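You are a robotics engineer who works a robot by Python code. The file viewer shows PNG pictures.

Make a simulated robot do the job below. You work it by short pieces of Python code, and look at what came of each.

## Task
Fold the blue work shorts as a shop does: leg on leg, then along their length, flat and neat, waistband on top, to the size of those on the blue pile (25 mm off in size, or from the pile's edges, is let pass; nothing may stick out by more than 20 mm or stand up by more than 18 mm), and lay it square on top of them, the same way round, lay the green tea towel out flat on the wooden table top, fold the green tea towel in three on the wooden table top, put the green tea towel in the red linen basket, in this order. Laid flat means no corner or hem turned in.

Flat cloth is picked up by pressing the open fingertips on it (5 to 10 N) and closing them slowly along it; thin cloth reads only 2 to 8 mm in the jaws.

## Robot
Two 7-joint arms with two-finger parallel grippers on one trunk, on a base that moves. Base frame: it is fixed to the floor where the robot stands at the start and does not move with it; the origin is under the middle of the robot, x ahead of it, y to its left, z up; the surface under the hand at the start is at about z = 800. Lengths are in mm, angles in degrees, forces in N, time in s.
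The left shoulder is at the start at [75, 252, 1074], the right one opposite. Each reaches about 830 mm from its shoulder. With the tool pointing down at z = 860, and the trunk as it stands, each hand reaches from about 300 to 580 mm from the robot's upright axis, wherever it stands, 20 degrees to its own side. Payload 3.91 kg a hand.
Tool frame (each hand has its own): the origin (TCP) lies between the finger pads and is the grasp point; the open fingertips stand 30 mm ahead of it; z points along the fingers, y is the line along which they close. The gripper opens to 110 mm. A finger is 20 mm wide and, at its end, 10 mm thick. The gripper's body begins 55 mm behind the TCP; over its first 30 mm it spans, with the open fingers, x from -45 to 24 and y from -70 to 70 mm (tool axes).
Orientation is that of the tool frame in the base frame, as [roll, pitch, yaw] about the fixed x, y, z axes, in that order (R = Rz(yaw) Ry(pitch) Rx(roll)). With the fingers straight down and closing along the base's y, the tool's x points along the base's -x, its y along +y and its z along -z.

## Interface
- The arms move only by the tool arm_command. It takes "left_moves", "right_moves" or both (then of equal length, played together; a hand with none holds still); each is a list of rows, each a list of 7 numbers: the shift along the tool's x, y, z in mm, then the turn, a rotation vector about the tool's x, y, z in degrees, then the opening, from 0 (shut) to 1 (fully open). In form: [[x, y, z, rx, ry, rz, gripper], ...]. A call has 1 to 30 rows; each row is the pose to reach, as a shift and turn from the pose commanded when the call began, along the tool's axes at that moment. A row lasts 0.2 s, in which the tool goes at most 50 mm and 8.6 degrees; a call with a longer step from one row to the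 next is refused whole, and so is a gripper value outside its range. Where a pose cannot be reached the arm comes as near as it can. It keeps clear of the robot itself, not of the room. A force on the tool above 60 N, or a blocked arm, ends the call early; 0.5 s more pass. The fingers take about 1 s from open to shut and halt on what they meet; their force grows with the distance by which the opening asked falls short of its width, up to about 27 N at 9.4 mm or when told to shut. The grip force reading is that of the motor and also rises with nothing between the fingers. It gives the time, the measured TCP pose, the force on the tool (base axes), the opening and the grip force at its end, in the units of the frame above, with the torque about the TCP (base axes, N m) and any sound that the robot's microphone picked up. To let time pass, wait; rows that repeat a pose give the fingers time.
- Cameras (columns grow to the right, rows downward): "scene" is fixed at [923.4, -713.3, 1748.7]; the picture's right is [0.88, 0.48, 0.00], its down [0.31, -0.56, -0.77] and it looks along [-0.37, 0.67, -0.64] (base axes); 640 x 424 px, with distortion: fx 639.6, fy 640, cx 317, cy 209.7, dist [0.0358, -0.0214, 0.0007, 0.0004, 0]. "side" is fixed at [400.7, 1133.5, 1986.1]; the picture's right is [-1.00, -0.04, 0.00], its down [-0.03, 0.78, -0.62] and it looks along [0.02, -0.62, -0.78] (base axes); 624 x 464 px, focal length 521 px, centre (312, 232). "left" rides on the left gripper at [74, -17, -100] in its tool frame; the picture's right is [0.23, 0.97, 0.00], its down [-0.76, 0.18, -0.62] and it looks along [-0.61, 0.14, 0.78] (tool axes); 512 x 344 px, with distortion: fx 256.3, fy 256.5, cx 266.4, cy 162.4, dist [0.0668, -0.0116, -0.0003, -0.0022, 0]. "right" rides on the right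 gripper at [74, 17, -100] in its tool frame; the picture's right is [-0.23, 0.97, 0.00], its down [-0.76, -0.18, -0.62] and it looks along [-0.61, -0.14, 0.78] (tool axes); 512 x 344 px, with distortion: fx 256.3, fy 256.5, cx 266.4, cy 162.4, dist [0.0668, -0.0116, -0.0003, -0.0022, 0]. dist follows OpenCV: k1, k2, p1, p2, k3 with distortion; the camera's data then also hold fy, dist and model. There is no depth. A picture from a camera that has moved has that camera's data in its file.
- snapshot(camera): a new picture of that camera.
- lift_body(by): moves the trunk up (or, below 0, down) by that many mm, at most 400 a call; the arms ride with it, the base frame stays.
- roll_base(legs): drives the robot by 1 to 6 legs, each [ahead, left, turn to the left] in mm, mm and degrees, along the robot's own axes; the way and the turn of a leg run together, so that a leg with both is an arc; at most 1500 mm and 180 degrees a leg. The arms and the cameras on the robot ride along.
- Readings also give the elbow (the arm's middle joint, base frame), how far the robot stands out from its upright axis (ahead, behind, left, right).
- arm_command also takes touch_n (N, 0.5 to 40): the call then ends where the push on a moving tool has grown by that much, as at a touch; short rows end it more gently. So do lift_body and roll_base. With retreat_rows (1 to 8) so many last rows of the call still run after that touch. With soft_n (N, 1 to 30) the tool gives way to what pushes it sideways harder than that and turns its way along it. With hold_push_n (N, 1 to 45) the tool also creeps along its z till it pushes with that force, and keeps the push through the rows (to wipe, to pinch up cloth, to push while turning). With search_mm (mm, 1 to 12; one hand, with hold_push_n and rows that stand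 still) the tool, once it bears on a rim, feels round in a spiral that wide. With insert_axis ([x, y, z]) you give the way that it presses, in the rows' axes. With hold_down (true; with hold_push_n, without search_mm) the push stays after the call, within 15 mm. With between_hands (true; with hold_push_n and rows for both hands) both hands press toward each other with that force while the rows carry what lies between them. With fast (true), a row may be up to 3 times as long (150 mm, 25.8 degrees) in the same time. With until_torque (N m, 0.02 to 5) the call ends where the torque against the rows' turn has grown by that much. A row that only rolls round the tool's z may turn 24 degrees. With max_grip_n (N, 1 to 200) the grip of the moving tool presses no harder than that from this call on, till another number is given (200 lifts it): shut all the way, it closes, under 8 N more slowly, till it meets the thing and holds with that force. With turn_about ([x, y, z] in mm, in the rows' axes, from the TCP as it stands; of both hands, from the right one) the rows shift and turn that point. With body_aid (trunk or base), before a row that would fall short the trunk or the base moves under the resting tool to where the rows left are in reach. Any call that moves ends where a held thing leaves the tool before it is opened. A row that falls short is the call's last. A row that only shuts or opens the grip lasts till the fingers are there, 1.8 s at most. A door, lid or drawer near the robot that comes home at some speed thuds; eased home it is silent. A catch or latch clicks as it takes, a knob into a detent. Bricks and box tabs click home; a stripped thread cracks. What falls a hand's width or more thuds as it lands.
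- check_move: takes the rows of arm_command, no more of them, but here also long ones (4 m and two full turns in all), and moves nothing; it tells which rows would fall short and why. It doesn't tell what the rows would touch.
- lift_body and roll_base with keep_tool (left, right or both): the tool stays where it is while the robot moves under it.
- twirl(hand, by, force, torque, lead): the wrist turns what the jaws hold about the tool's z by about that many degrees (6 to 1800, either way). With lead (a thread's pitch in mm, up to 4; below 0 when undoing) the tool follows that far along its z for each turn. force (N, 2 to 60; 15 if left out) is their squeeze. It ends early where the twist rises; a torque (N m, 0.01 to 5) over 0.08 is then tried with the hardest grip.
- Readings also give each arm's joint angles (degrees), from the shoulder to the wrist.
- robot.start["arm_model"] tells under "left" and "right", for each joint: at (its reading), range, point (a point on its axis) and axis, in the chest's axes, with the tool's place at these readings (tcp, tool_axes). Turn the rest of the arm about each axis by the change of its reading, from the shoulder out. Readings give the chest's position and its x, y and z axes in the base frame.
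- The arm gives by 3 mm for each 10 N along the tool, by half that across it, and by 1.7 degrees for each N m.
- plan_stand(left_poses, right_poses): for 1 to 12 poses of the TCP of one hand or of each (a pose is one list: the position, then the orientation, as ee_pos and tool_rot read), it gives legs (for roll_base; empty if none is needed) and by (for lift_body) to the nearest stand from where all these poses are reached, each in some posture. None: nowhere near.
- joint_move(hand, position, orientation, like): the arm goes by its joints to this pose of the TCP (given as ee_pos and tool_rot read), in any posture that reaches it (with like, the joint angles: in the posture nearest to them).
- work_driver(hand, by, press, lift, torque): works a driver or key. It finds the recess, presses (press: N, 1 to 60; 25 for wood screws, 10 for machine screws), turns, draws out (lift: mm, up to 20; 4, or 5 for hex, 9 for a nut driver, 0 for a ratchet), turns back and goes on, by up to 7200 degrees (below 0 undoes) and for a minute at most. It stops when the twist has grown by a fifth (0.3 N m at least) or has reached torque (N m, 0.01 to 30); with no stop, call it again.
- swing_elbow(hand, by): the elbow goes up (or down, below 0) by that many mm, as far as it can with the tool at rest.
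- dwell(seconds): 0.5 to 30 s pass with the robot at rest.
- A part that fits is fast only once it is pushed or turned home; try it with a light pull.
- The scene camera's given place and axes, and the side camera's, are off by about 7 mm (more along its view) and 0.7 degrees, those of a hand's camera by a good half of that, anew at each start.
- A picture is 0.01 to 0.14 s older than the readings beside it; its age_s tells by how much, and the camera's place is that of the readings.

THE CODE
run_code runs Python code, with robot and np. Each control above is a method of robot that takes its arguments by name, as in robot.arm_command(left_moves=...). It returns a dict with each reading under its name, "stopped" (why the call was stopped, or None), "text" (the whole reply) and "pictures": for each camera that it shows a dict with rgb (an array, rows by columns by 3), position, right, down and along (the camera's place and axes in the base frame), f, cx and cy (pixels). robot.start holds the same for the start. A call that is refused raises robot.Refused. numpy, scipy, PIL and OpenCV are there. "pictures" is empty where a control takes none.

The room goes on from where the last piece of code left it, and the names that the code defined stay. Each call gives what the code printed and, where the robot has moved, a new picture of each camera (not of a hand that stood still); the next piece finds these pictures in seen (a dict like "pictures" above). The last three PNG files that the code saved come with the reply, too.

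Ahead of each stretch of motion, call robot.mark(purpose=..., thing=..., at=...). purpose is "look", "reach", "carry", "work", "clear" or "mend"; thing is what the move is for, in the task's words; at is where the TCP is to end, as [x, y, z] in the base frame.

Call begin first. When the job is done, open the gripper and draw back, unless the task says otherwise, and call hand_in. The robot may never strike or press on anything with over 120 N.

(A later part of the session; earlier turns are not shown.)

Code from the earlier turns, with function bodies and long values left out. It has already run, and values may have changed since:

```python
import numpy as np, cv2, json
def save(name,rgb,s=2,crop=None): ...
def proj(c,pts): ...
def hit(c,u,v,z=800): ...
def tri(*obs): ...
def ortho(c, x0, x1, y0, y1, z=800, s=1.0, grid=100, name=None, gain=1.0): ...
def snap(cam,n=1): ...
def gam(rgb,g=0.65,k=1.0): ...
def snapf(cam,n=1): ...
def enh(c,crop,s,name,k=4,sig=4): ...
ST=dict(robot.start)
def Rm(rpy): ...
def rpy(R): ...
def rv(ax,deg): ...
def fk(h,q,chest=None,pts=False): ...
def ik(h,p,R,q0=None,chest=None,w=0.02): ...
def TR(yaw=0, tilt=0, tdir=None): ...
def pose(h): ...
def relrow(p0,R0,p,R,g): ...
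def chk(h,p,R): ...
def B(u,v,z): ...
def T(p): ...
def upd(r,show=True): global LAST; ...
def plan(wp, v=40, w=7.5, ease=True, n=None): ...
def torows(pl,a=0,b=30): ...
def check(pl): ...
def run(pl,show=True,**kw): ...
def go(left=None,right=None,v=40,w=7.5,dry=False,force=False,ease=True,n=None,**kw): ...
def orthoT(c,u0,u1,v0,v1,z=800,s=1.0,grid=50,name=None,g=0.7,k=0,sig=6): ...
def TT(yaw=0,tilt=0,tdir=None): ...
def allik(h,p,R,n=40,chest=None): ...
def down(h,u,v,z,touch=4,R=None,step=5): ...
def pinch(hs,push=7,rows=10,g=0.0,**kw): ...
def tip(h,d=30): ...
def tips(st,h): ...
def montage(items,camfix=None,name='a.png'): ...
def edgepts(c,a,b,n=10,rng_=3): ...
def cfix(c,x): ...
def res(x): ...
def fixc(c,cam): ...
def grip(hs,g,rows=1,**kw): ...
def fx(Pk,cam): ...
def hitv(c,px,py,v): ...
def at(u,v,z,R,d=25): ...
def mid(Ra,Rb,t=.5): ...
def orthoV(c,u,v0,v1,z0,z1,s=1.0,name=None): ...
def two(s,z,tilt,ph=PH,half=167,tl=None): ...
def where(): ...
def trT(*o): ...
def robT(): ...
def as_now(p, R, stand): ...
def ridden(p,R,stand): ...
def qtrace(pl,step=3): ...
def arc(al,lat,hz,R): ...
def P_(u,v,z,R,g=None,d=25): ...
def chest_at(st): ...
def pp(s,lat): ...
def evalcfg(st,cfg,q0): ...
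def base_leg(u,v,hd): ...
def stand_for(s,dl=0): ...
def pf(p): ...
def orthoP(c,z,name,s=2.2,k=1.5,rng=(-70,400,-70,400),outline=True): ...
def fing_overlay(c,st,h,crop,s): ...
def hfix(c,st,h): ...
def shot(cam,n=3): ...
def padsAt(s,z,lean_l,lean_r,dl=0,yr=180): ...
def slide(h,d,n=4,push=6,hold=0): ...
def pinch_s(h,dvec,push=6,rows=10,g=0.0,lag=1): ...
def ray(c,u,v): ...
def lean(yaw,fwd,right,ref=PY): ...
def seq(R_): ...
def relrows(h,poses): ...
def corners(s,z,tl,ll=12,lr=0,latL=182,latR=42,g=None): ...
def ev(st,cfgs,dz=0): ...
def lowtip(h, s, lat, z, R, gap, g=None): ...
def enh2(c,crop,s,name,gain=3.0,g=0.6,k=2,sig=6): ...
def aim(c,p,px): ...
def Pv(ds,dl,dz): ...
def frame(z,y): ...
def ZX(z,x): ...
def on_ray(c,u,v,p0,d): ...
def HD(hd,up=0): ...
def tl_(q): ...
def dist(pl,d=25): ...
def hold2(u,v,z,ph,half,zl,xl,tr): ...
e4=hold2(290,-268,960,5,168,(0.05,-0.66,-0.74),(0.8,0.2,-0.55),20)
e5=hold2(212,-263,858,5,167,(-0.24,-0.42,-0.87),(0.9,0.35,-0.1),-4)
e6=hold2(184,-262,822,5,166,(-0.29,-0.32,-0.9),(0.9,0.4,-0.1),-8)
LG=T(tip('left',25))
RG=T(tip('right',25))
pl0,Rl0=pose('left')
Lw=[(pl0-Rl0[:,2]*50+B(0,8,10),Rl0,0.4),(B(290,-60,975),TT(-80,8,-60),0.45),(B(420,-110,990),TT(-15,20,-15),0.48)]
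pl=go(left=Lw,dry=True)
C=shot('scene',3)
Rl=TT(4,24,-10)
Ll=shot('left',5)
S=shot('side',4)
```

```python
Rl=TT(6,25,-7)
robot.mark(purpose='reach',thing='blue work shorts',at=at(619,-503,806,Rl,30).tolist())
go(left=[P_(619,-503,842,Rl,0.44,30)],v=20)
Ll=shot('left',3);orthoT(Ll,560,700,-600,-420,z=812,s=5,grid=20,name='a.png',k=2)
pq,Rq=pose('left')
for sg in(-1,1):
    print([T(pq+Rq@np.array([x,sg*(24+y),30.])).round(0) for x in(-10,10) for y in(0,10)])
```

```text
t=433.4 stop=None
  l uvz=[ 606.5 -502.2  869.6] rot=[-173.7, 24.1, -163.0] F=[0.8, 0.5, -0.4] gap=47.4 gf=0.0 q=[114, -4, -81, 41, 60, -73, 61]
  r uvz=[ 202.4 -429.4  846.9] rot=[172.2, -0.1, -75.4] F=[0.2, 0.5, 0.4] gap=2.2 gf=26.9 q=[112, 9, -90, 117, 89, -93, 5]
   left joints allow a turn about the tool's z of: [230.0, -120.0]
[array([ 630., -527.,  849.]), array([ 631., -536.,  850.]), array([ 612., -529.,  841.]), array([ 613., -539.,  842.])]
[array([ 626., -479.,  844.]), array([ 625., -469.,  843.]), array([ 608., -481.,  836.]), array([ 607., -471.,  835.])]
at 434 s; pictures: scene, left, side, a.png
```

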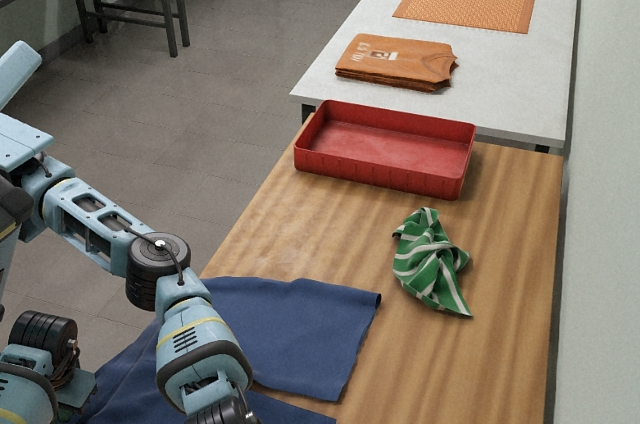

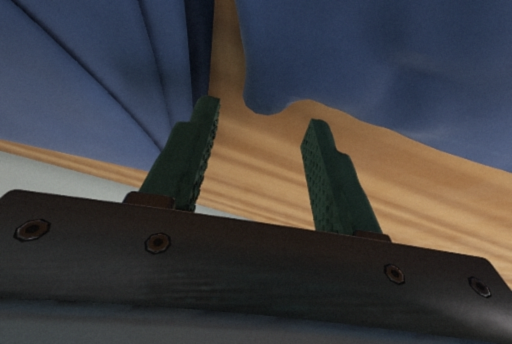

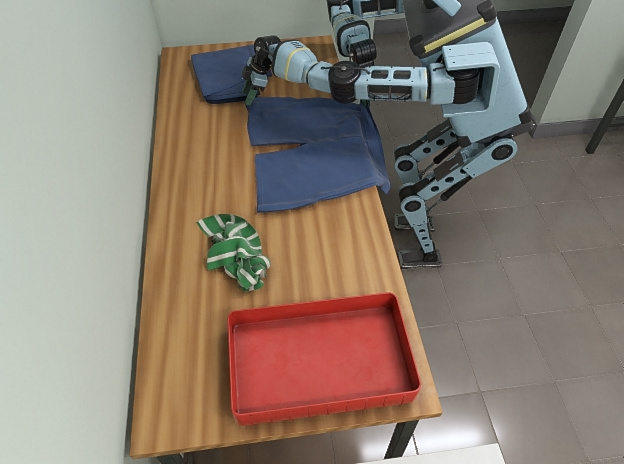

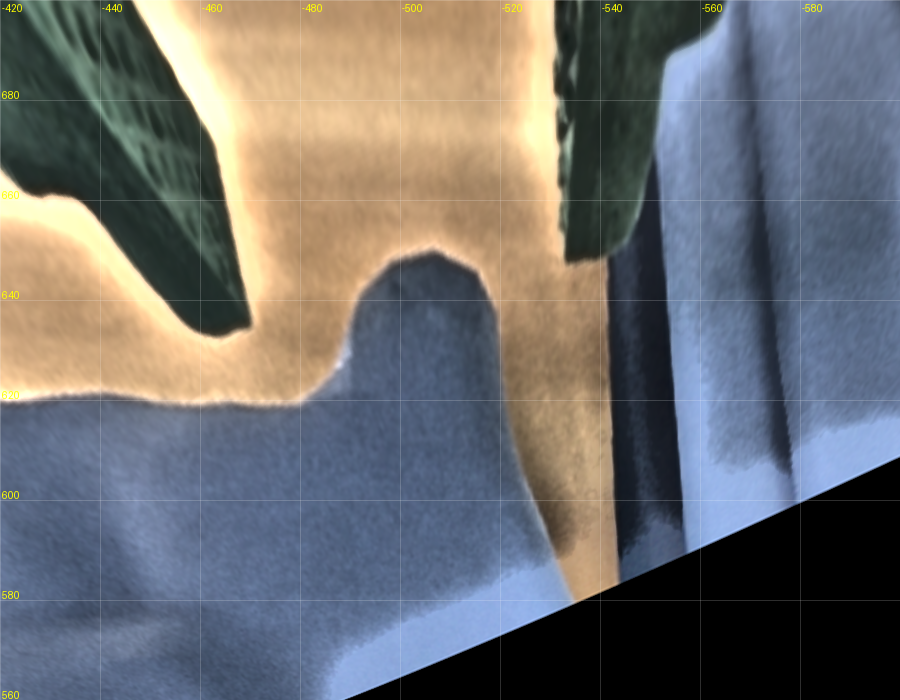

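```python
q=T(at(613,-501,800,Rl,30));down('left',*q,touch=4,step=4);print(T(tip('left')))
Ll=shot('left',2);enh2(Ll,(140,20,380,200),4,'a.png',1.6,1.5)
if T(tip('left'))[2]<818:
    robot.mark(purpose='work',thing='blue work shorts',at=ST['left_ee_pos'])
    pinch('left',4,rows=6)
    Ll=shot('left',2);enh2(Ll,(140,20,380,200),4,'b.png',1.6,1.5)
```

```text
t=436.2 stop=stopped in row 10 (left hand): the force on the tool changed by as much as was asked; the commanded pose now lies on the row's line, as far along as the tool got
  l uvz=[ 602.1 -499.8  838.8] rot=[-173.8, 24.2, -163.1] F=[0.7, 1.0, 0.9] gap=47.4 gf=0.1 q=[111, -3, -82, 42, 58, -71, 62]
  r uvz=[ 202.3 -429.5  846.9] rot=[172.2, -0.1, -75.5] F=[-0.1, 0.2, 0.6] gap=2.2 gf=26.8 q=[112, 9, -90, 117, 89, -93, 5]
   left joints allow a turn about the tool's z of: [230.0, -120.0] | stopped in row 10 (left hand): the force on the tool changed by as much as was asked; the commanded pose now lies on the row's line, as far along as the tool got
[ 614.63363057 -501.47458789  811.59644722]
t=440.9 stop=None
  l uvz=[ 603.9 -500.5  836.5] rot=[-173.7, 24.4, -163.0] F=[-0.4, 1.4, 4.7] gap=2.8 gf=27.3 q=[111, -4, -81, 41, 58, -71, 62]
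  r uvz=[ 202.1 -429.6  847.1] rot=[172.2, -0.1, -75.5] F=[-0.2, 0.1, 0.3] gap=2.2 gf=26.7 q=[112, 9, -90, 117, 89, -93, 5]
   left joints allow a turn about the tool's z of: [230.0, -120.0]
at 441 s; pictures: scene, left, side, a.png, b.png
```

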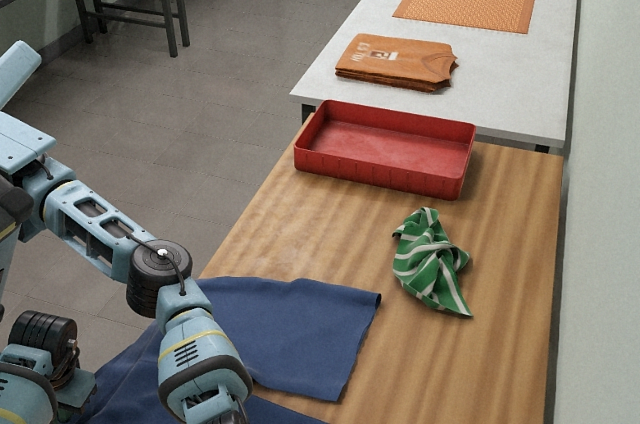

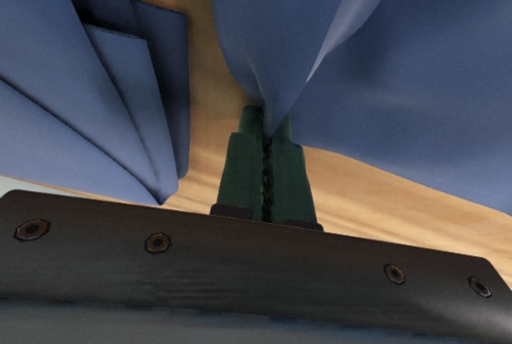

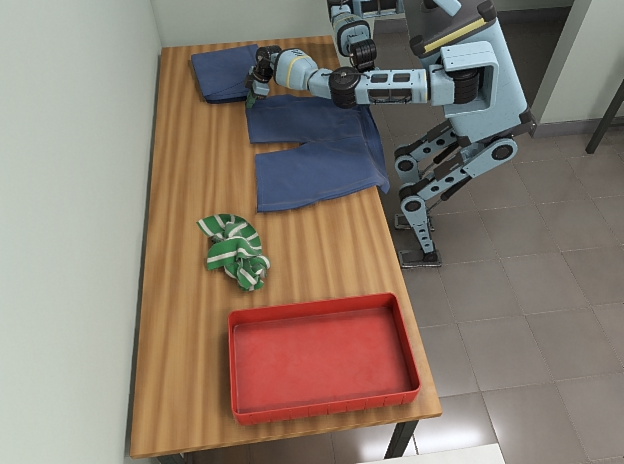

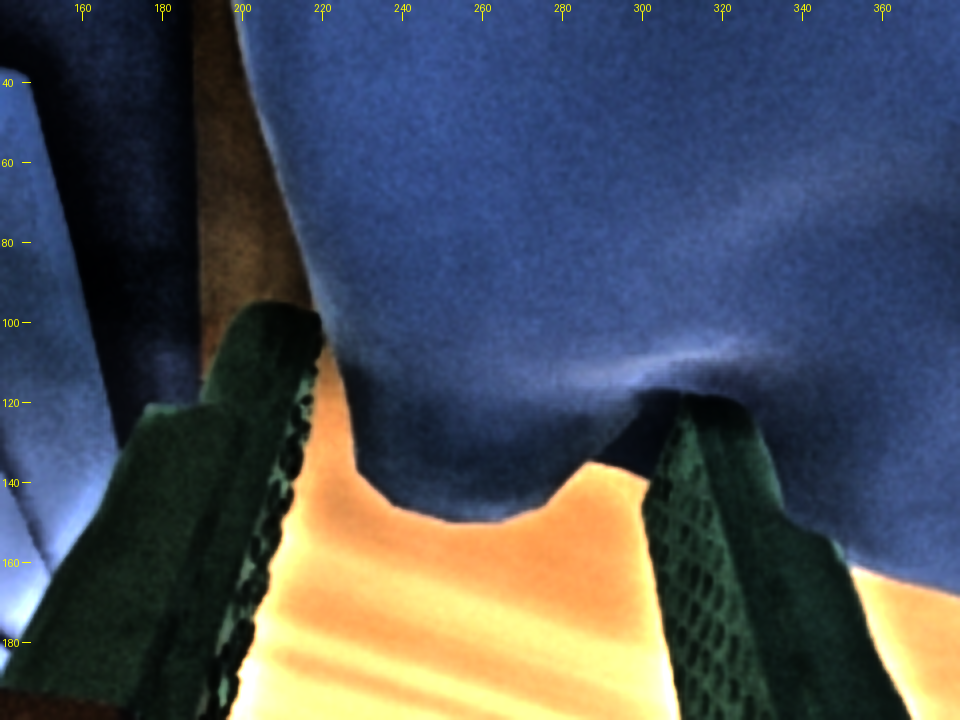

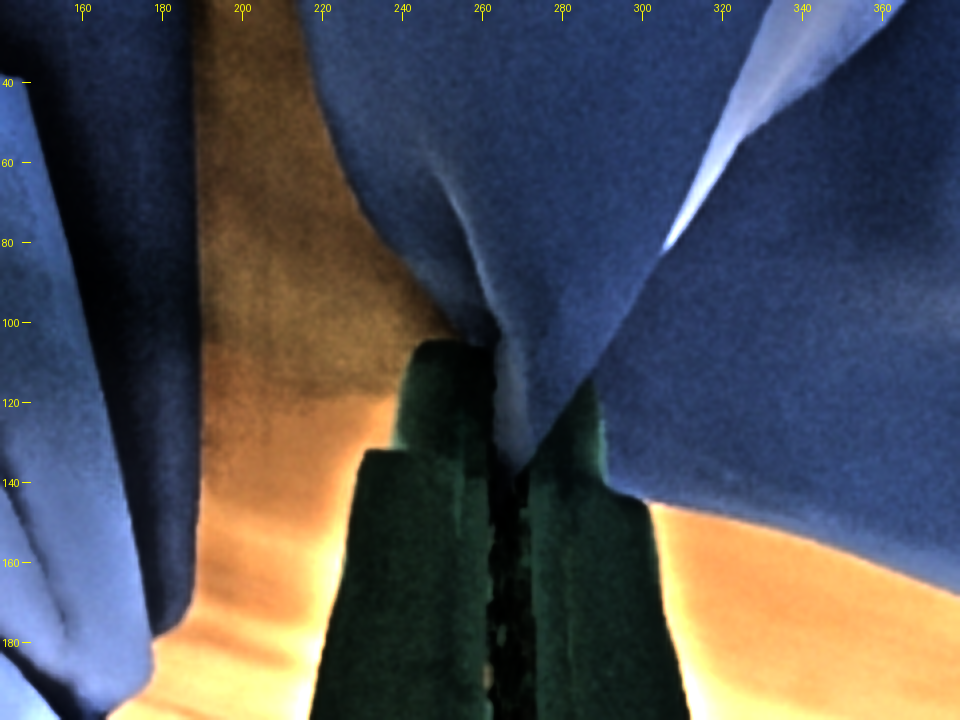

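```python
print(T(tip('left',25)),T(tip('right',25)),np.linalg.norm(tip('left',25)-tip('right',25)))
Lw=[P_(612,-490,850,TT(6,27,-8)),P_(612,-385,955,TT(4,34,-10)),P_(608,-262,1040,TT(2,42,-10))]
Rw=[P_(196,-422,842,TT(102,-7,5)),P_(193,-345,905,TT(140,-2,0)),P_(190,-264,955,TT(180,0,0))]
pl=go(left=Lw,right=Rw,v=24,w=6,dry=True);print(dist(pl));qtrace(pl,5)
```

```text
[ 614.43425657 -501.92363324  813.87039996] [ 198.72992518 -429.92163391  822.33134171] 421.9786328487516
rows 17 CHECK: right hand would fall short: row 13, 14, 15, 16, 17 (row 13: the arm would meet the robot's body; short by 5.0 mm and 2.0 degrees; the last pose is in reach with the trunk moved by 150.0 mm; with body_aid the robot looks for a place from which the rows are in reach)
[422, 422, 422, 422, 422, 422, 423, 423, 424, 424, 425, 425, 425, 426, 426, 426, 427]
l 0 [111.  -3. -81.  43.  58. -72.  62.] 0.0 0.0 elb [ 315. -259. 1027.]
l 5 [117.  13. -79.  67.  58. -79.  67.] 0.0 0.0 elb [ 331. -170. 1058.]
l 10 [120.  28. -76.  82.  59. -81.  64.] 0.0 0.0 elb [ 320.  -82. 1082.]
l 15 [123.  41. -72.  91.  62. -80.  58.] 0.0 0.0 elb [ 291.  -11. 1097.]
l 16 [123.  42. -72.  92.  62. -80.  58.] 0.0 0.0 elb [ 289.   -6. 1098.]
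r 0 [112.   9. -89. 117.  89. -93.   4.] 0.0 0.0 elb [ 251. -733. 1025.]
r 5 [117.   0. -85. 114.  93. -96. -16.] 0.0 0.0 elb [ 260. -686. 1057.]
r 10 [121. -11. -81. 104.  94. -99. -43.] 0.0 0.0 elb [ 258. -622. 1085.]
r 15 [130. -20. -80.  92.  99. -96. -73.] 0.0 0.0 elb [ 242. -569. 1130.]
r 16 [135. -20. -83.  91. 103. -92. -76.] 0.0 0.0 elb [ 237. -569. 1153.]
at 441 s; pictures: scene, side
```

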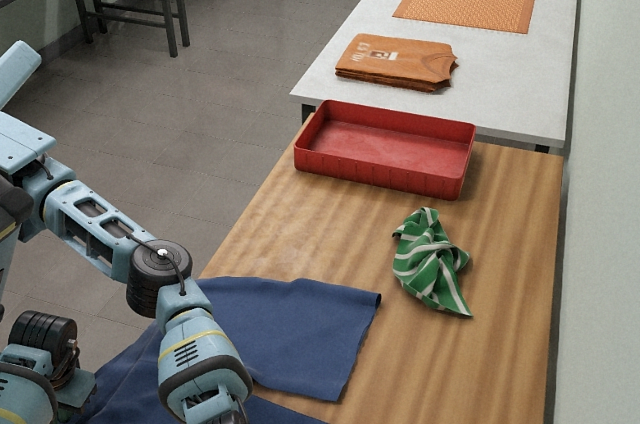

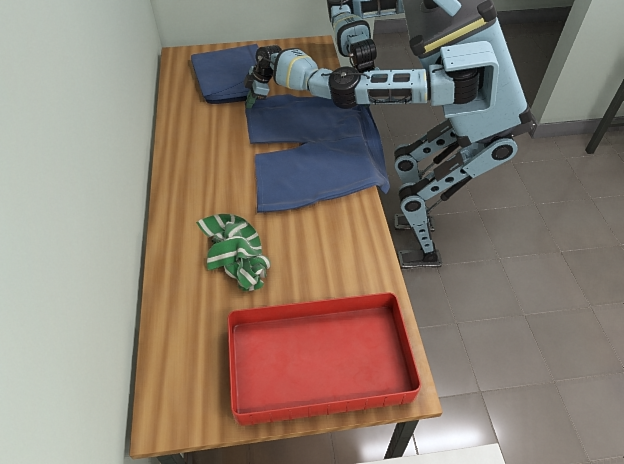

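```python
Lw=[P_(612,-490,850,TT(6,27,-8)),P_(612,-420,935,TT(4,36,-18)),P_(612,-335,1015,TT(3,46,-30))]
Rw=[P_(196,-422,842,TT(102,-7,5)),P_(192,-382,890,TT(128,-3,0)),P_(188,-335,930,TT(155,-2,0))]
pl=go(left=Lw,right=Rw,v=22,w=6,dry=True);print(dist(pl))
robot.mark(purpose='work',thing='blue work shorts',at=at(611,-12,826,TT(0,18,0)).tolist())
go(left=Lw,right=Rw,v=22,w=6)
S=shot('side',2);C=shot('scene',2)
enh2(S,(215,20,420,225),4.5,'a.png',1.5,1.0)
```

```text
rows 14 CHECK: every row is in reach
[422, 422, 422, 422, 422, 423, 423, 424, 426, 427, 429, 430, 432, 432]
t=444.2 stop=None
  l uvz=[ 596.9 -325.6 1030.5] rot=[-150.9, 36.9, -157.5] F=[-0.6, 0.6, -2.1] gap=2.8 gf=27.4 q=[116, 38, -68, 90, 65, -68, 62]
  r uvz=[ 189.5 -335.2  954.7] rot=[179.3, 1.6, -15.3] F=[0.4, 0.1, 0.1] gap=2.2 gf=27.0 q=[125, -9, -81, 106, 98, -96, -47]
   left joints allow a turn about the tool's z of: [240.0, -160.0] | right joints allow a turn about the tool's z of: [230.0, -120.0]
at 445 s; pictures: scene, right, left, side, a.png
```

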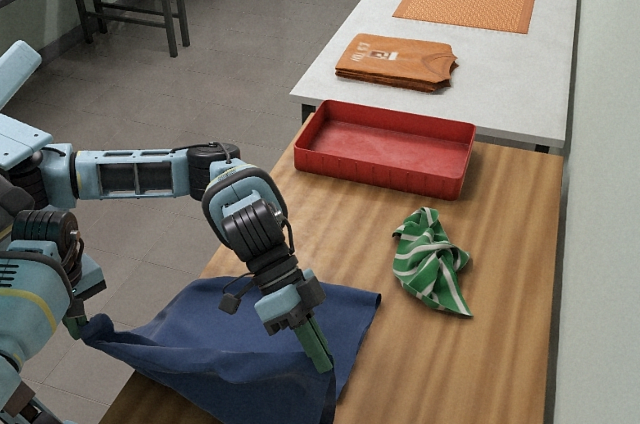

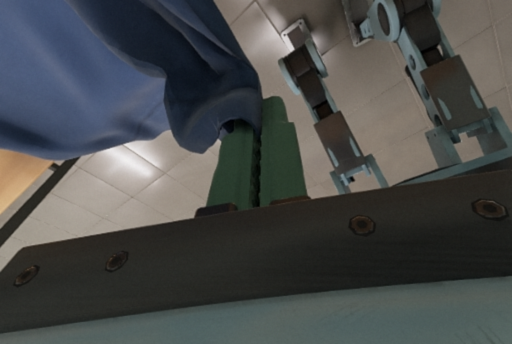

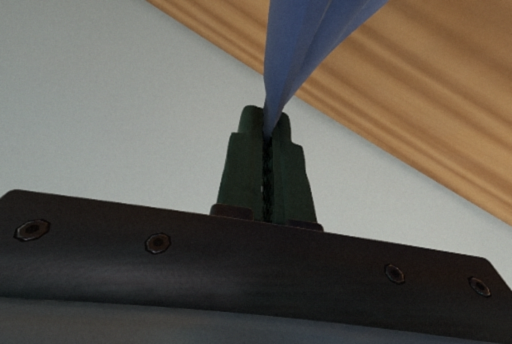

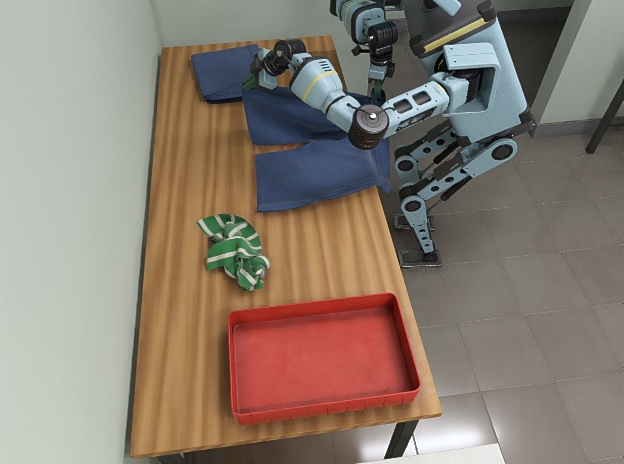

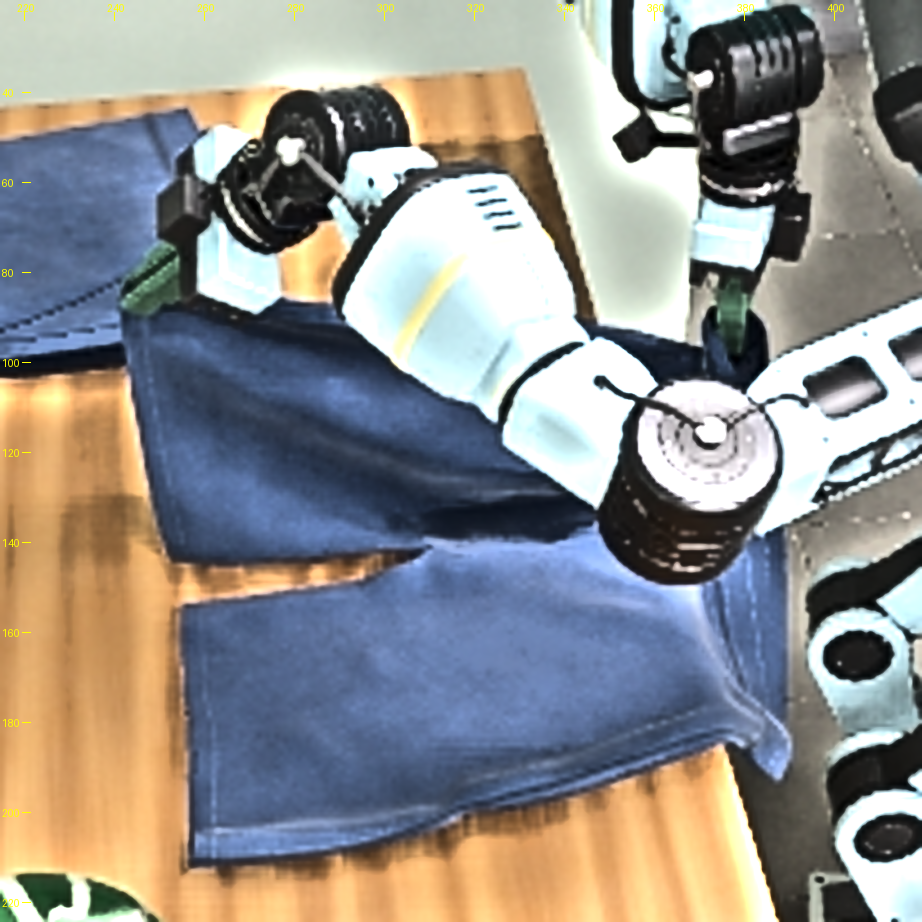

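```python
upd(robot.roll_base(legs=[base_leg(-122,-240,-8)],keep_tool='both'));where()
print(T(tip('left',25)),T(tip('right',25)))
Lw=[P_(612,-262,1030,TT(3,46,-28))];Rw=[P_(181,-265,948,TT(200,0,0))]
Ld=[P_(612,-235,1008,TT(3,42,-26)),P_(610,-130,912,TT(2,30,-15)),P_(609,-14,826,TT(0,22,0))]
Rd=[P_(184,-240,935,TT(218,3,90)),P_(188,-170,880,TT(245,10,95)),P_(192,-96,826,TT(270,18,100))]
pl=go(left=Lw+Ld,right=Rw+Rd,v=22,w=7,dry=True);print(dist(pl));qtrace(pl,6)
go(left=Lw,right=Rw,v=14,w=7)
S=shot('side',2);C=shot('scene',2)
enh2(S,(215,20,420,225),4.5,'a.png',1.5,1.0)
enh2(C,(60,220,420,424),3,'b.png',1.5,1.0)
```

```text
t=448.9 stop=None
  l uvz=[ 596.5 -327.8 1029.7] rot=[-150.6, 37.1, -157.2] F=[-0.6, 0.5, -2.6] gap=2.8 gf=27.2 q=[120, 12, -72, 69, 56, -68, 68]
  r uvz=[ 189.  -336.3  954.5] rot=[179.3, 1.8, -15.4] F=[0.7, 0.4, 0.1] gap=2.2 gf=27.1 q=[122, 21, -78, 129, 100, -99, -54]
robot uv [-123. -240.] hd -7.8 chest [ -67. -250. 1089.] elbows [ 319.   -8. 1079.] [ 219. -639. 1091.] [-343.0, 172.0]
[ 612.07650734 -336.76541    1012.32834664] [ 188.20590174 -336.20317616  929.51420083]
rows 24 CHECK: every row is in reach
[433, 434, 436, 438, 439, 439, 439, 438, 436, 434, 432, 430, 429, 427, 426, 425, 425, 424, 424, 424, 424, 424, 425, 425]
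l 0 [120.  13. -71.  70.  57. -68.  68.] 0.0 0.0 elb [ 319.   -5. 1080.]
l 6 [120.  22. -70.  78.  59. -70.  66.] 0.0 0.0 elb [ 315.   51. 1082.]
l 12 [117.  29. -72.  80.  63. -75.  59.] 0.0 0.0 elb [ 306.   92. 1065.]
l 18 [112.  38. -76.  79.  65. -75.  50.] 0.0 0.0 elb [ 287.  136. 1040.]
l 23 [109.  42. -78.  75.  66. -74.  42.] 0.0 0.0 elb [ 273.  159. 1026.]
r 0 [122.  21. -77. 128. 101. -99. -56.] 0.0 0.0 elb [ 221. -635. 1092.]
r 6 [ 123.    8.  -76.  122.  100. -101.  -89.] 0.0 0.0 elb [ 243. -565. 1098.]
r 12 [ 118.    1.  -79.  117.   90.  -95. -124.] 0.0 0.0 elb [ 248. -527. 1063.]
r 18 [ 112.   -4.  -85.  110.   81.  -85. -149.] 0.0 0.0 elb [ 245. -492. 1028.]
r 23 [ 108.   -9.  -89.  102.   77.  -78. -168.] 0.0 0.0 elb [ 239. -467. 1005.]
t=451.6 stop=None
  l uvz=[ 595.8 -252.6 1047.6] rot=[-151.5, 37.9, -157.2] F=[-0.7, 0.3, -2.6] gap=2.8 gf=27.1 q=[119, 23, -69, 79, 59, -71, 65]
  r uvz=[ 181.3 -263.9  972.8] rot=[-180.0, 0.0, 29.7] F=[0.8, 0.2, 0.1] gap=2.2 gf=27.0 q=[126, 8, -78, 121, 101, -98, -93]
   left joints allow a turn about the tool's z of: [240.0, -150.0] | right joints allow a turn about the tool's z of: [280.0, -80.0]
at 452 s; pictures: scene, right, left, side, a.png, b.png
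```

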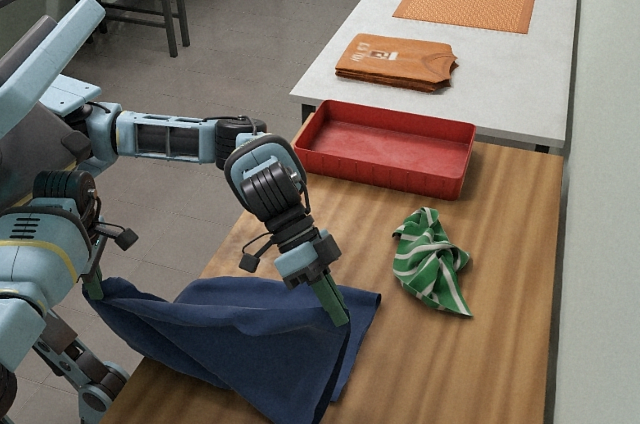

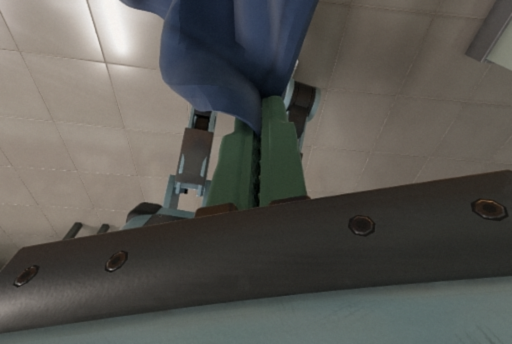

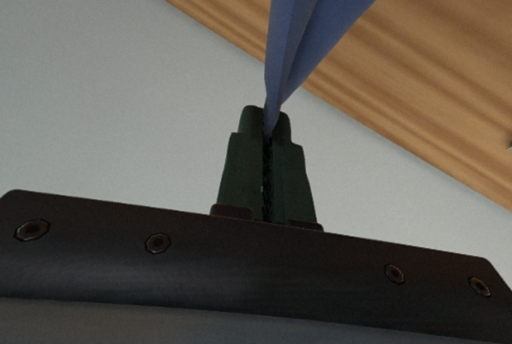

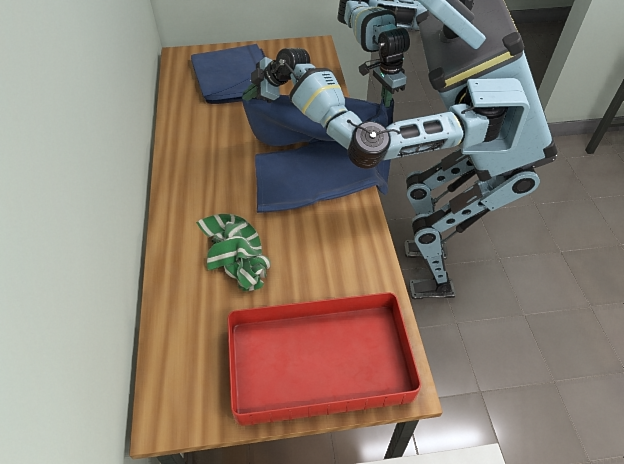

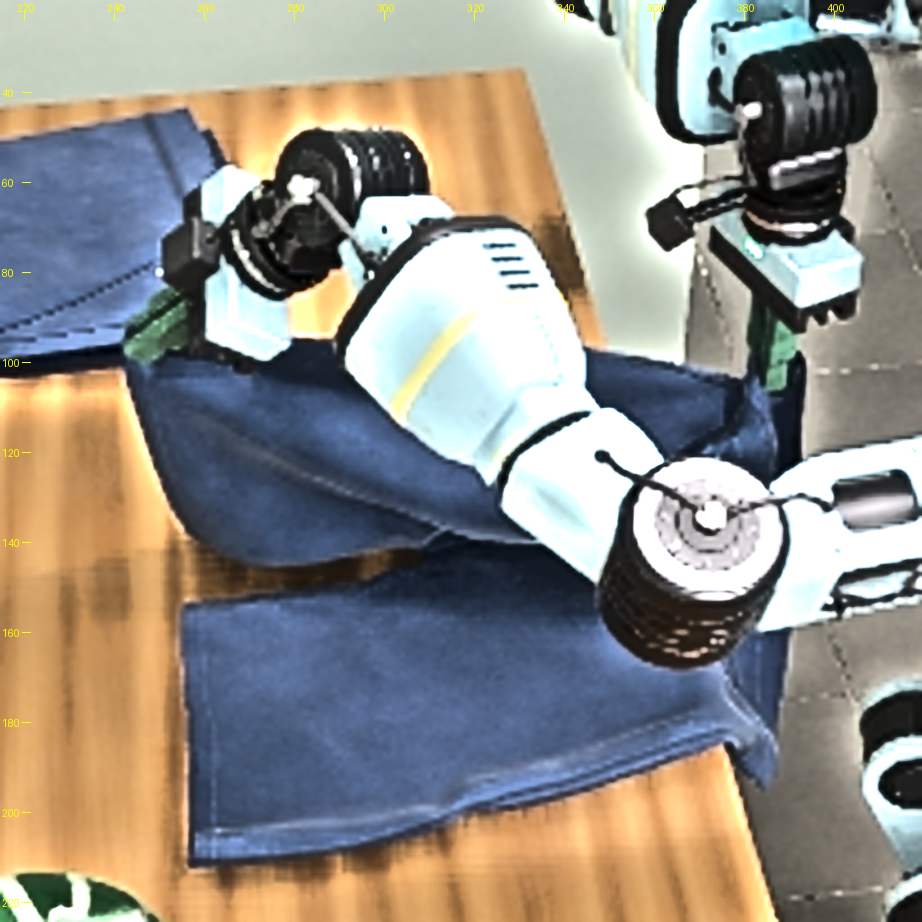

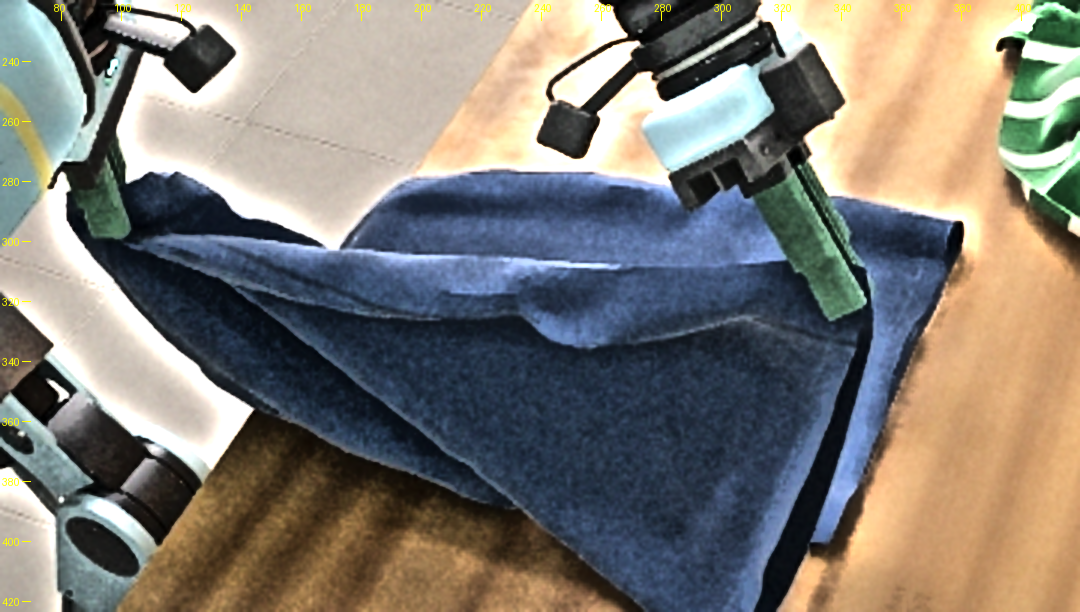

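```python
Lw=[P_(618,-250,1022,TT(3,45,-28))];Rw=[P_(172,-252,944,TT(215,0,0))]
go(left=Lw,right=Rw,v=5,w=4,touch_n=2.2)
lp,rp=T(tip('left',25)),T(tip('right',25));print(lp,rp,np.linalg.norm(lp-rp))
C=shot('scene',2);S=shot('side',2)
enh2(C,(60,220,420,424),3,'b.png',1.5,1.0)
```

```text
t=453.6 stop=stopped in row 6 (right hand): the force on the tool changed by as much as was asked; the commanded pose now lies on the row's line, as far along as the tool got
  l uvz=[ 599.6 -246.3 1042.1] rot=[-152.9, 37.6, -158.1] F=[-1.7, 0.3, -2.4] gap=2.8 gf=27.5 q=[119, 23, -69, 78, 59, -71, 64]
  r uvz=[ 175.4 -255.9  970.3] rot=[179.7, -0.4, 39.3] F=[2.3, 0.3, 0.1] gap=2.2 gf=27.0 q=[125, 6, -78, 121, 100, -99, -101]
   left joints allow a turn about the tool's z of: [240.0, -150.0] | right joints allow a turn about the tool's z of: [280.0, -70.0] | stopped in row 6 (right hand): the force on the tool changed by as much as was asked; the commanded pose now lies on the row's line, as far along as the tool got
[ 615.24465546 -254.60413099 1024.46734036] [ 175.60577322 -255.93747742  945.30095192] 446.7118105096235
at 454 s; pictures: scene, right, left, side, b.png
```

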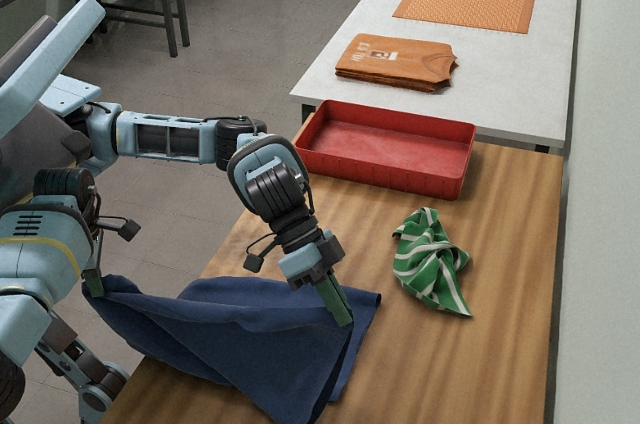

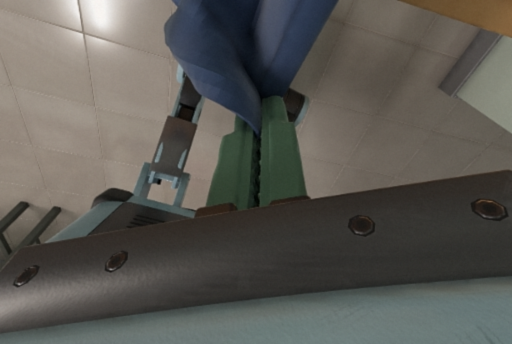

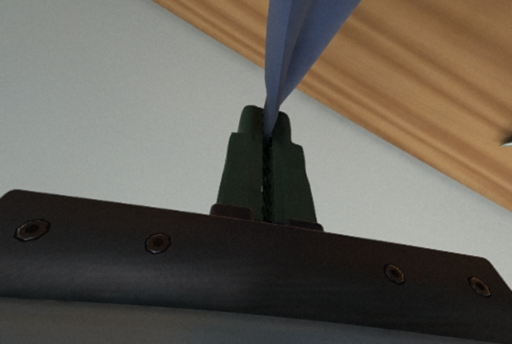

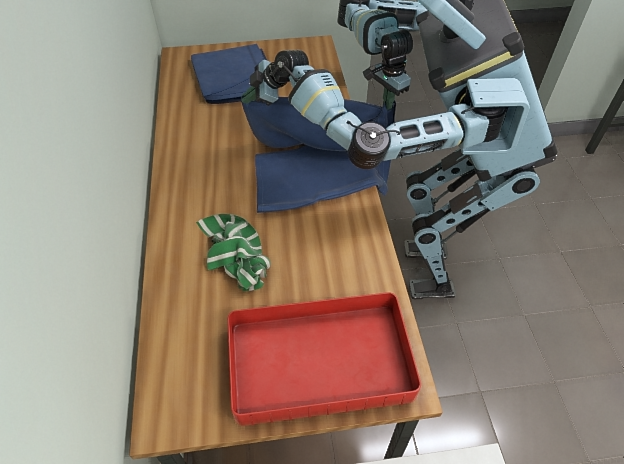

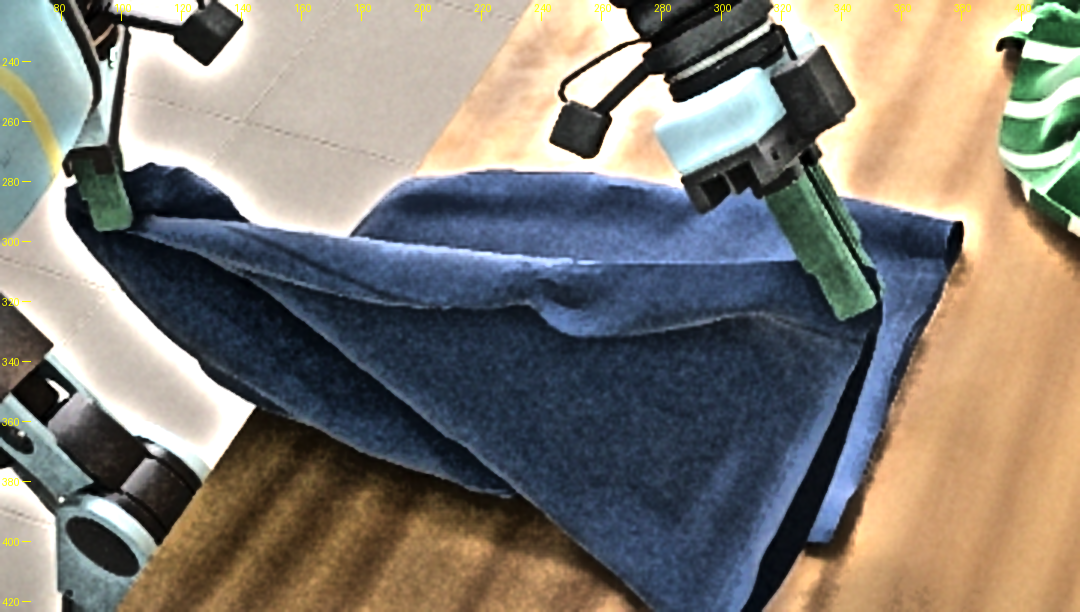

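```python
Ld=[P_(614,-200,985,TT(3,39,-24)),P_(612,-115,910,TT(2,30,-15)),P_(609,-14,828,TT(0,22,0))]
Rd=[P_(178,-215,920,TT(228,3,90)),P_(182,-160,878,TT(250,9,95)),P_(187,-96,828,TT(268,15,100))]
pl=go(left=Ld,right=Rd,v=18,w=6,dry=True);print(dist(pl))
go(left=Ld,right=Rd,v=18,w=6)
S=shot('side',3);C=shot('scene',3);Ll=shot('left',3)
orthoT(S,100,700,-450,100,z=812,s=1.6,grid=50,name='a.png',k=1)
orthoT(C,100,700,-450,100,z=812,s=1.6,grid=50,name='b.png',k=1)
```

```text
rows 19 CHECK: every row is in reach
[446, 445, 443, 442, 440, 439, 438, 436, 435, 434, 433, 433, 432, 431, 431, 430, 430, 430, 430]
t=458.4 stop=None
  l uvz=[599.  -13.6 851.6] rot=[179.9, 21.8, -170.3] F=[0.1, -0.3, -0.3] gap=2.8 gf=26.5 q=[108, 42, -76, 75, 65, -75, 41]
  r uvz=[ 187.5 -102.9  852.5] rot=[-176.7, -14.9, 97.3] F=[0.0, -0.6, 0.2] gap=2.2 gf=27.7 q=[110, -10, -90, 102, 79, -79, -164]
   left joints allow a turn about the tool's z of: [210.0, -170.0] | right joints allow a turn about the tool's z of: [300.0, 0.0]
at 458 s; pictures: scene, right, left, side, a.png, b.png
```

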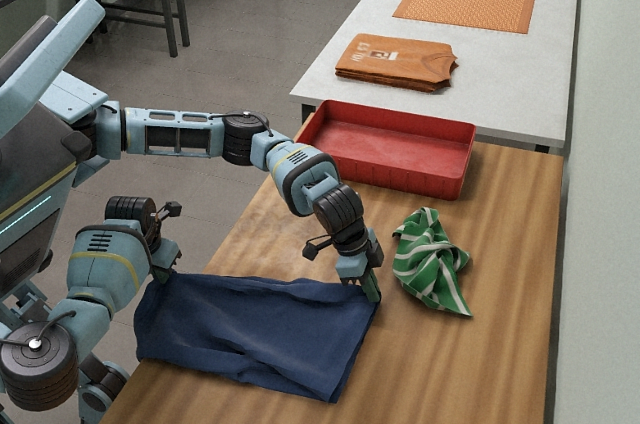

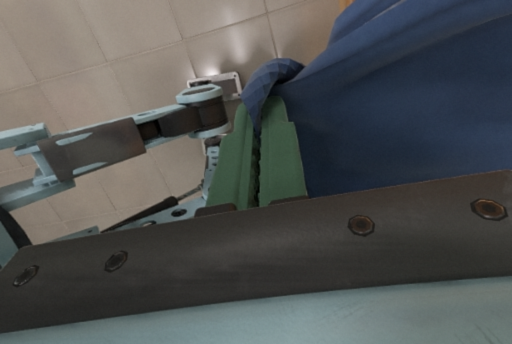

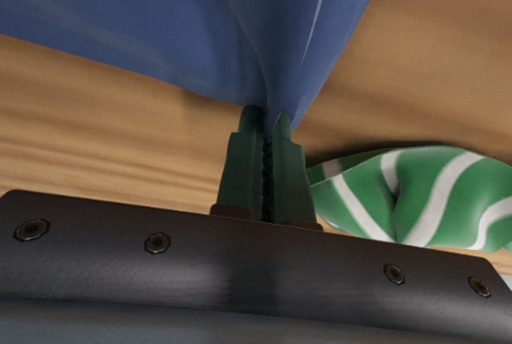

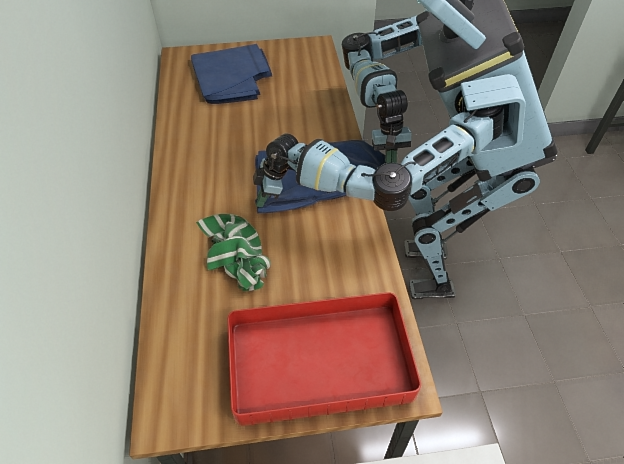

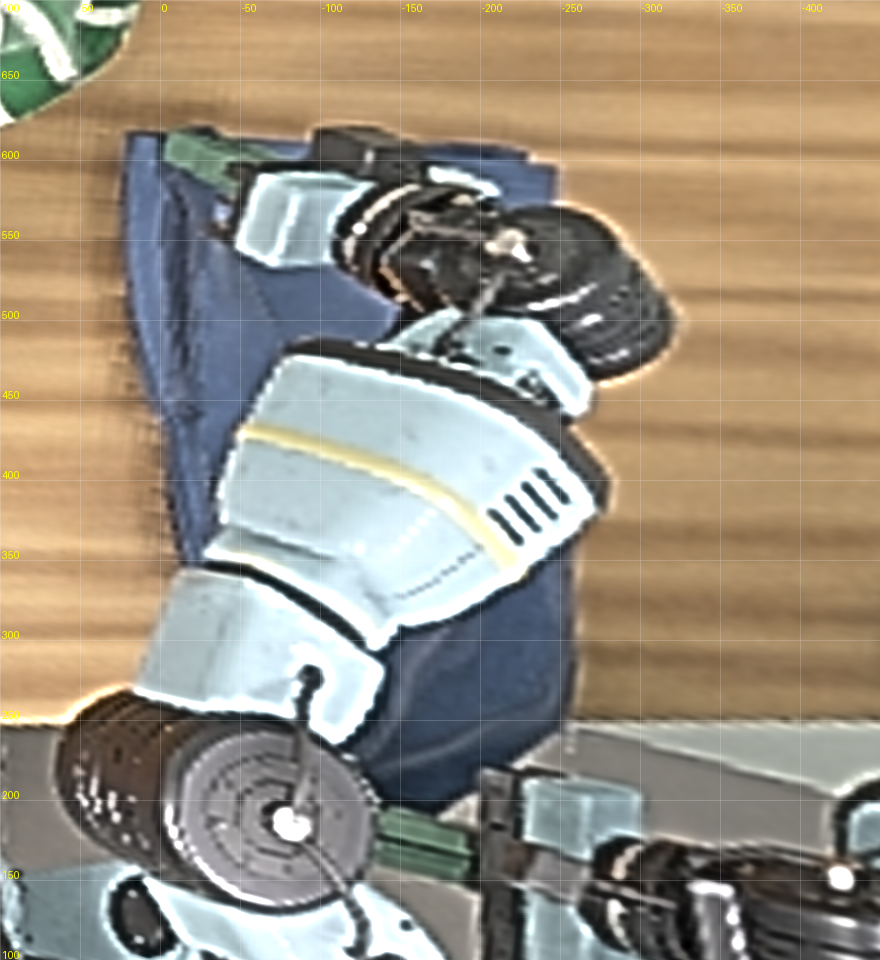

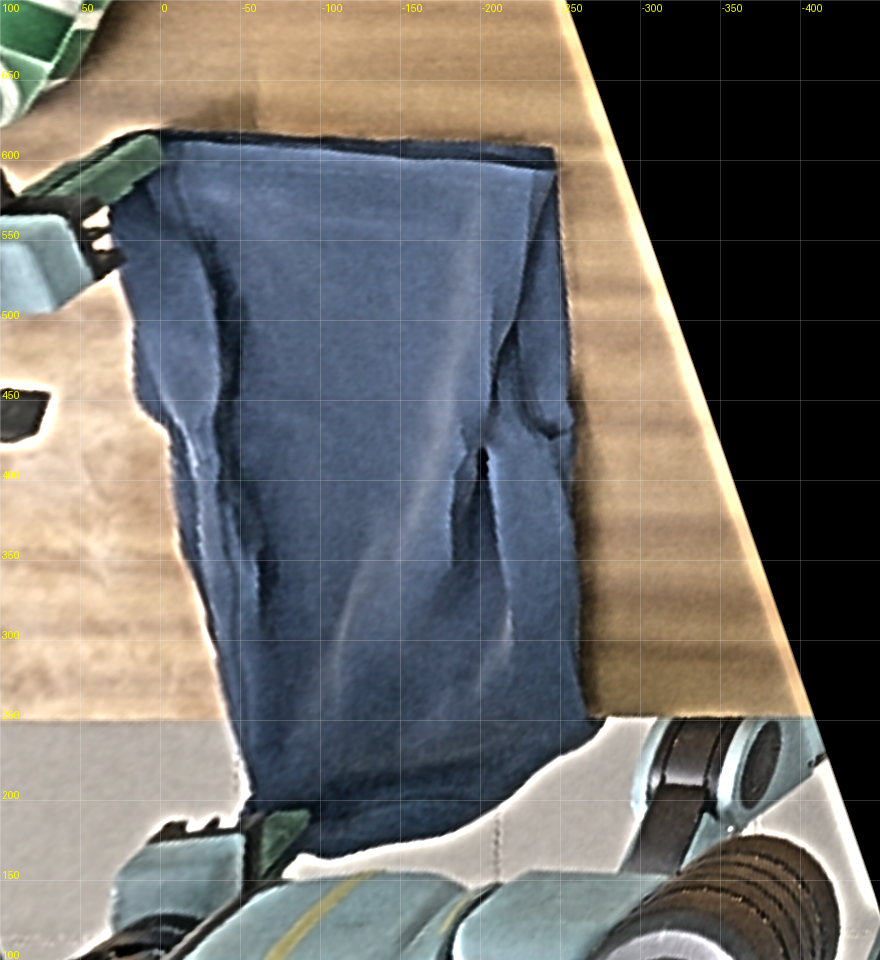

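```python
C=shot('scene',8)
enh2(C,(120,260,400,415),4.5,'a.png',1.7,1.0)
enh2(C,(190,320,330,410),8,'b.png',1.9,1.2)
```

```text
at 458 s; pictures: a.png, b.png
```

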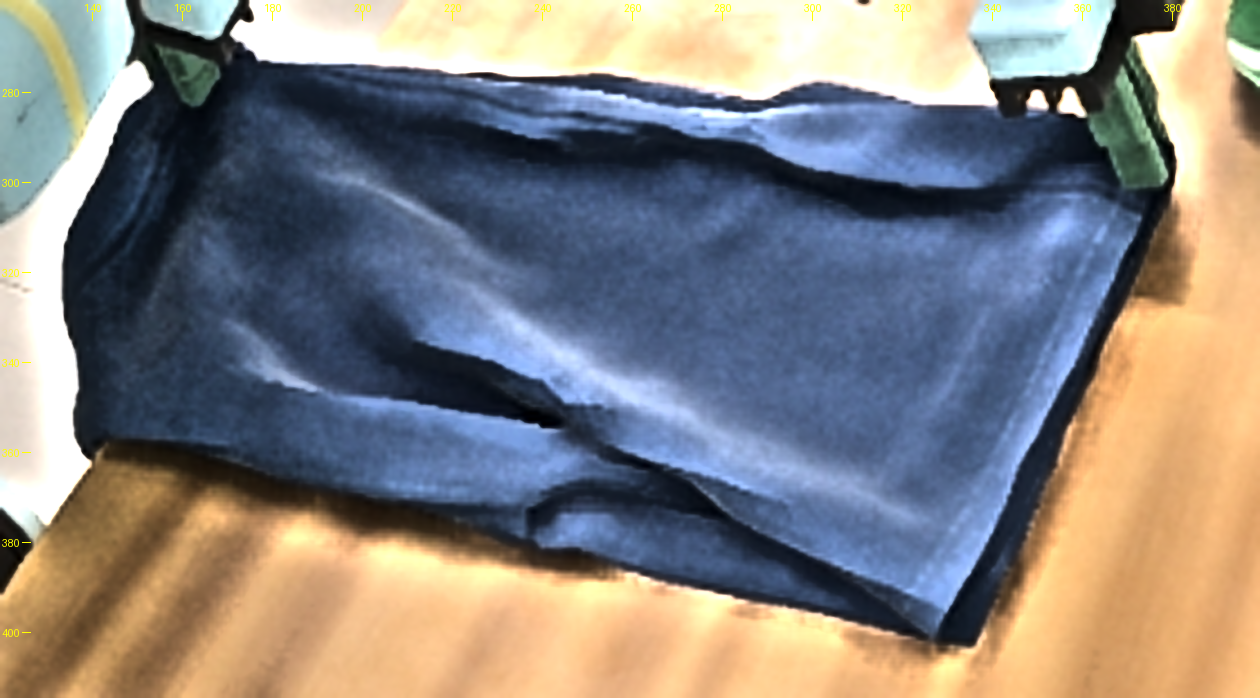

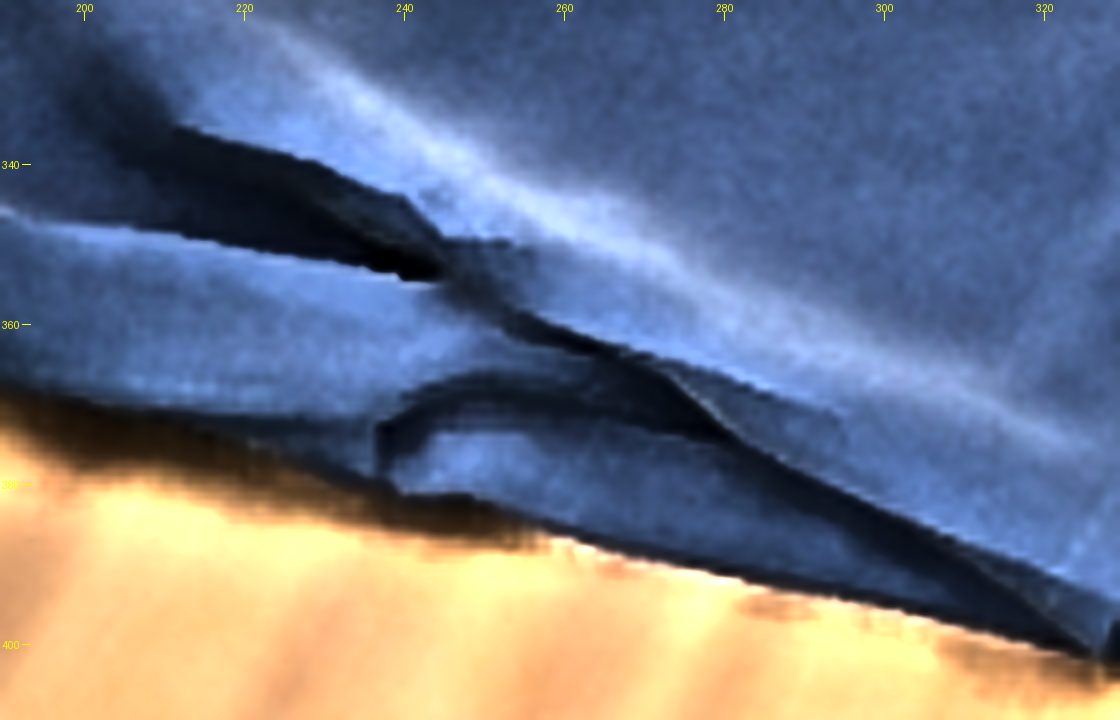

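```python
Lu=[P_(611,-100,945,TT(2,32,-15)),P_(613,-212,1062,TT(3,46,-26))]
Ru=[P_(183,-150,890,TT(252,9,95)),P_(179,-225,962,TT(222,2,90))]
pl=go(left=Lu,right=Ru,v=22,w=7,dry=True);print(dist(pl))
robot.mark(purpose='mend',thing='blue work shorts',at=Lu[-1][0].tolist())
go(left=Lu,right=Ru,v=22,w=7)
C=shot('scene',4);S=shot('side',2)
enh2(C,(70,210,420,424),3.4,'a.png',1.7,1.0)
```

```text
rows 15 CHECK: every row is in reach
[430, 430, 430, 431, 432, 433, 434, 435, 437, 438, 440, 442, 444, 445, 446]
t=461.9 stop=None
  l uvz=[ 596.4 -204.  1079.9] rot=[-153.2, 39.0, -157.9] F=[-1.0, 0.8, -2.5] gap=2.8 gf=27.0 q=[122, 28, -67, 81, 62, -74, 61]
  r uvz=[ 179.5 -224.7  987. ] rot=[-178.8, -1.1, 51.8] F=[1.7, 0.1, -0.2] gap=2.2 gf=26.9 q=[125, 1, -75, 116, 100, -100, -114]
   left joints allow a turn about the tool's z of: [240.0, -160.0] | right joints allow a turn about the tool's z of: [200.0, -60.0]
at 463 s; pictures: scene, right, left, side, a.png
```

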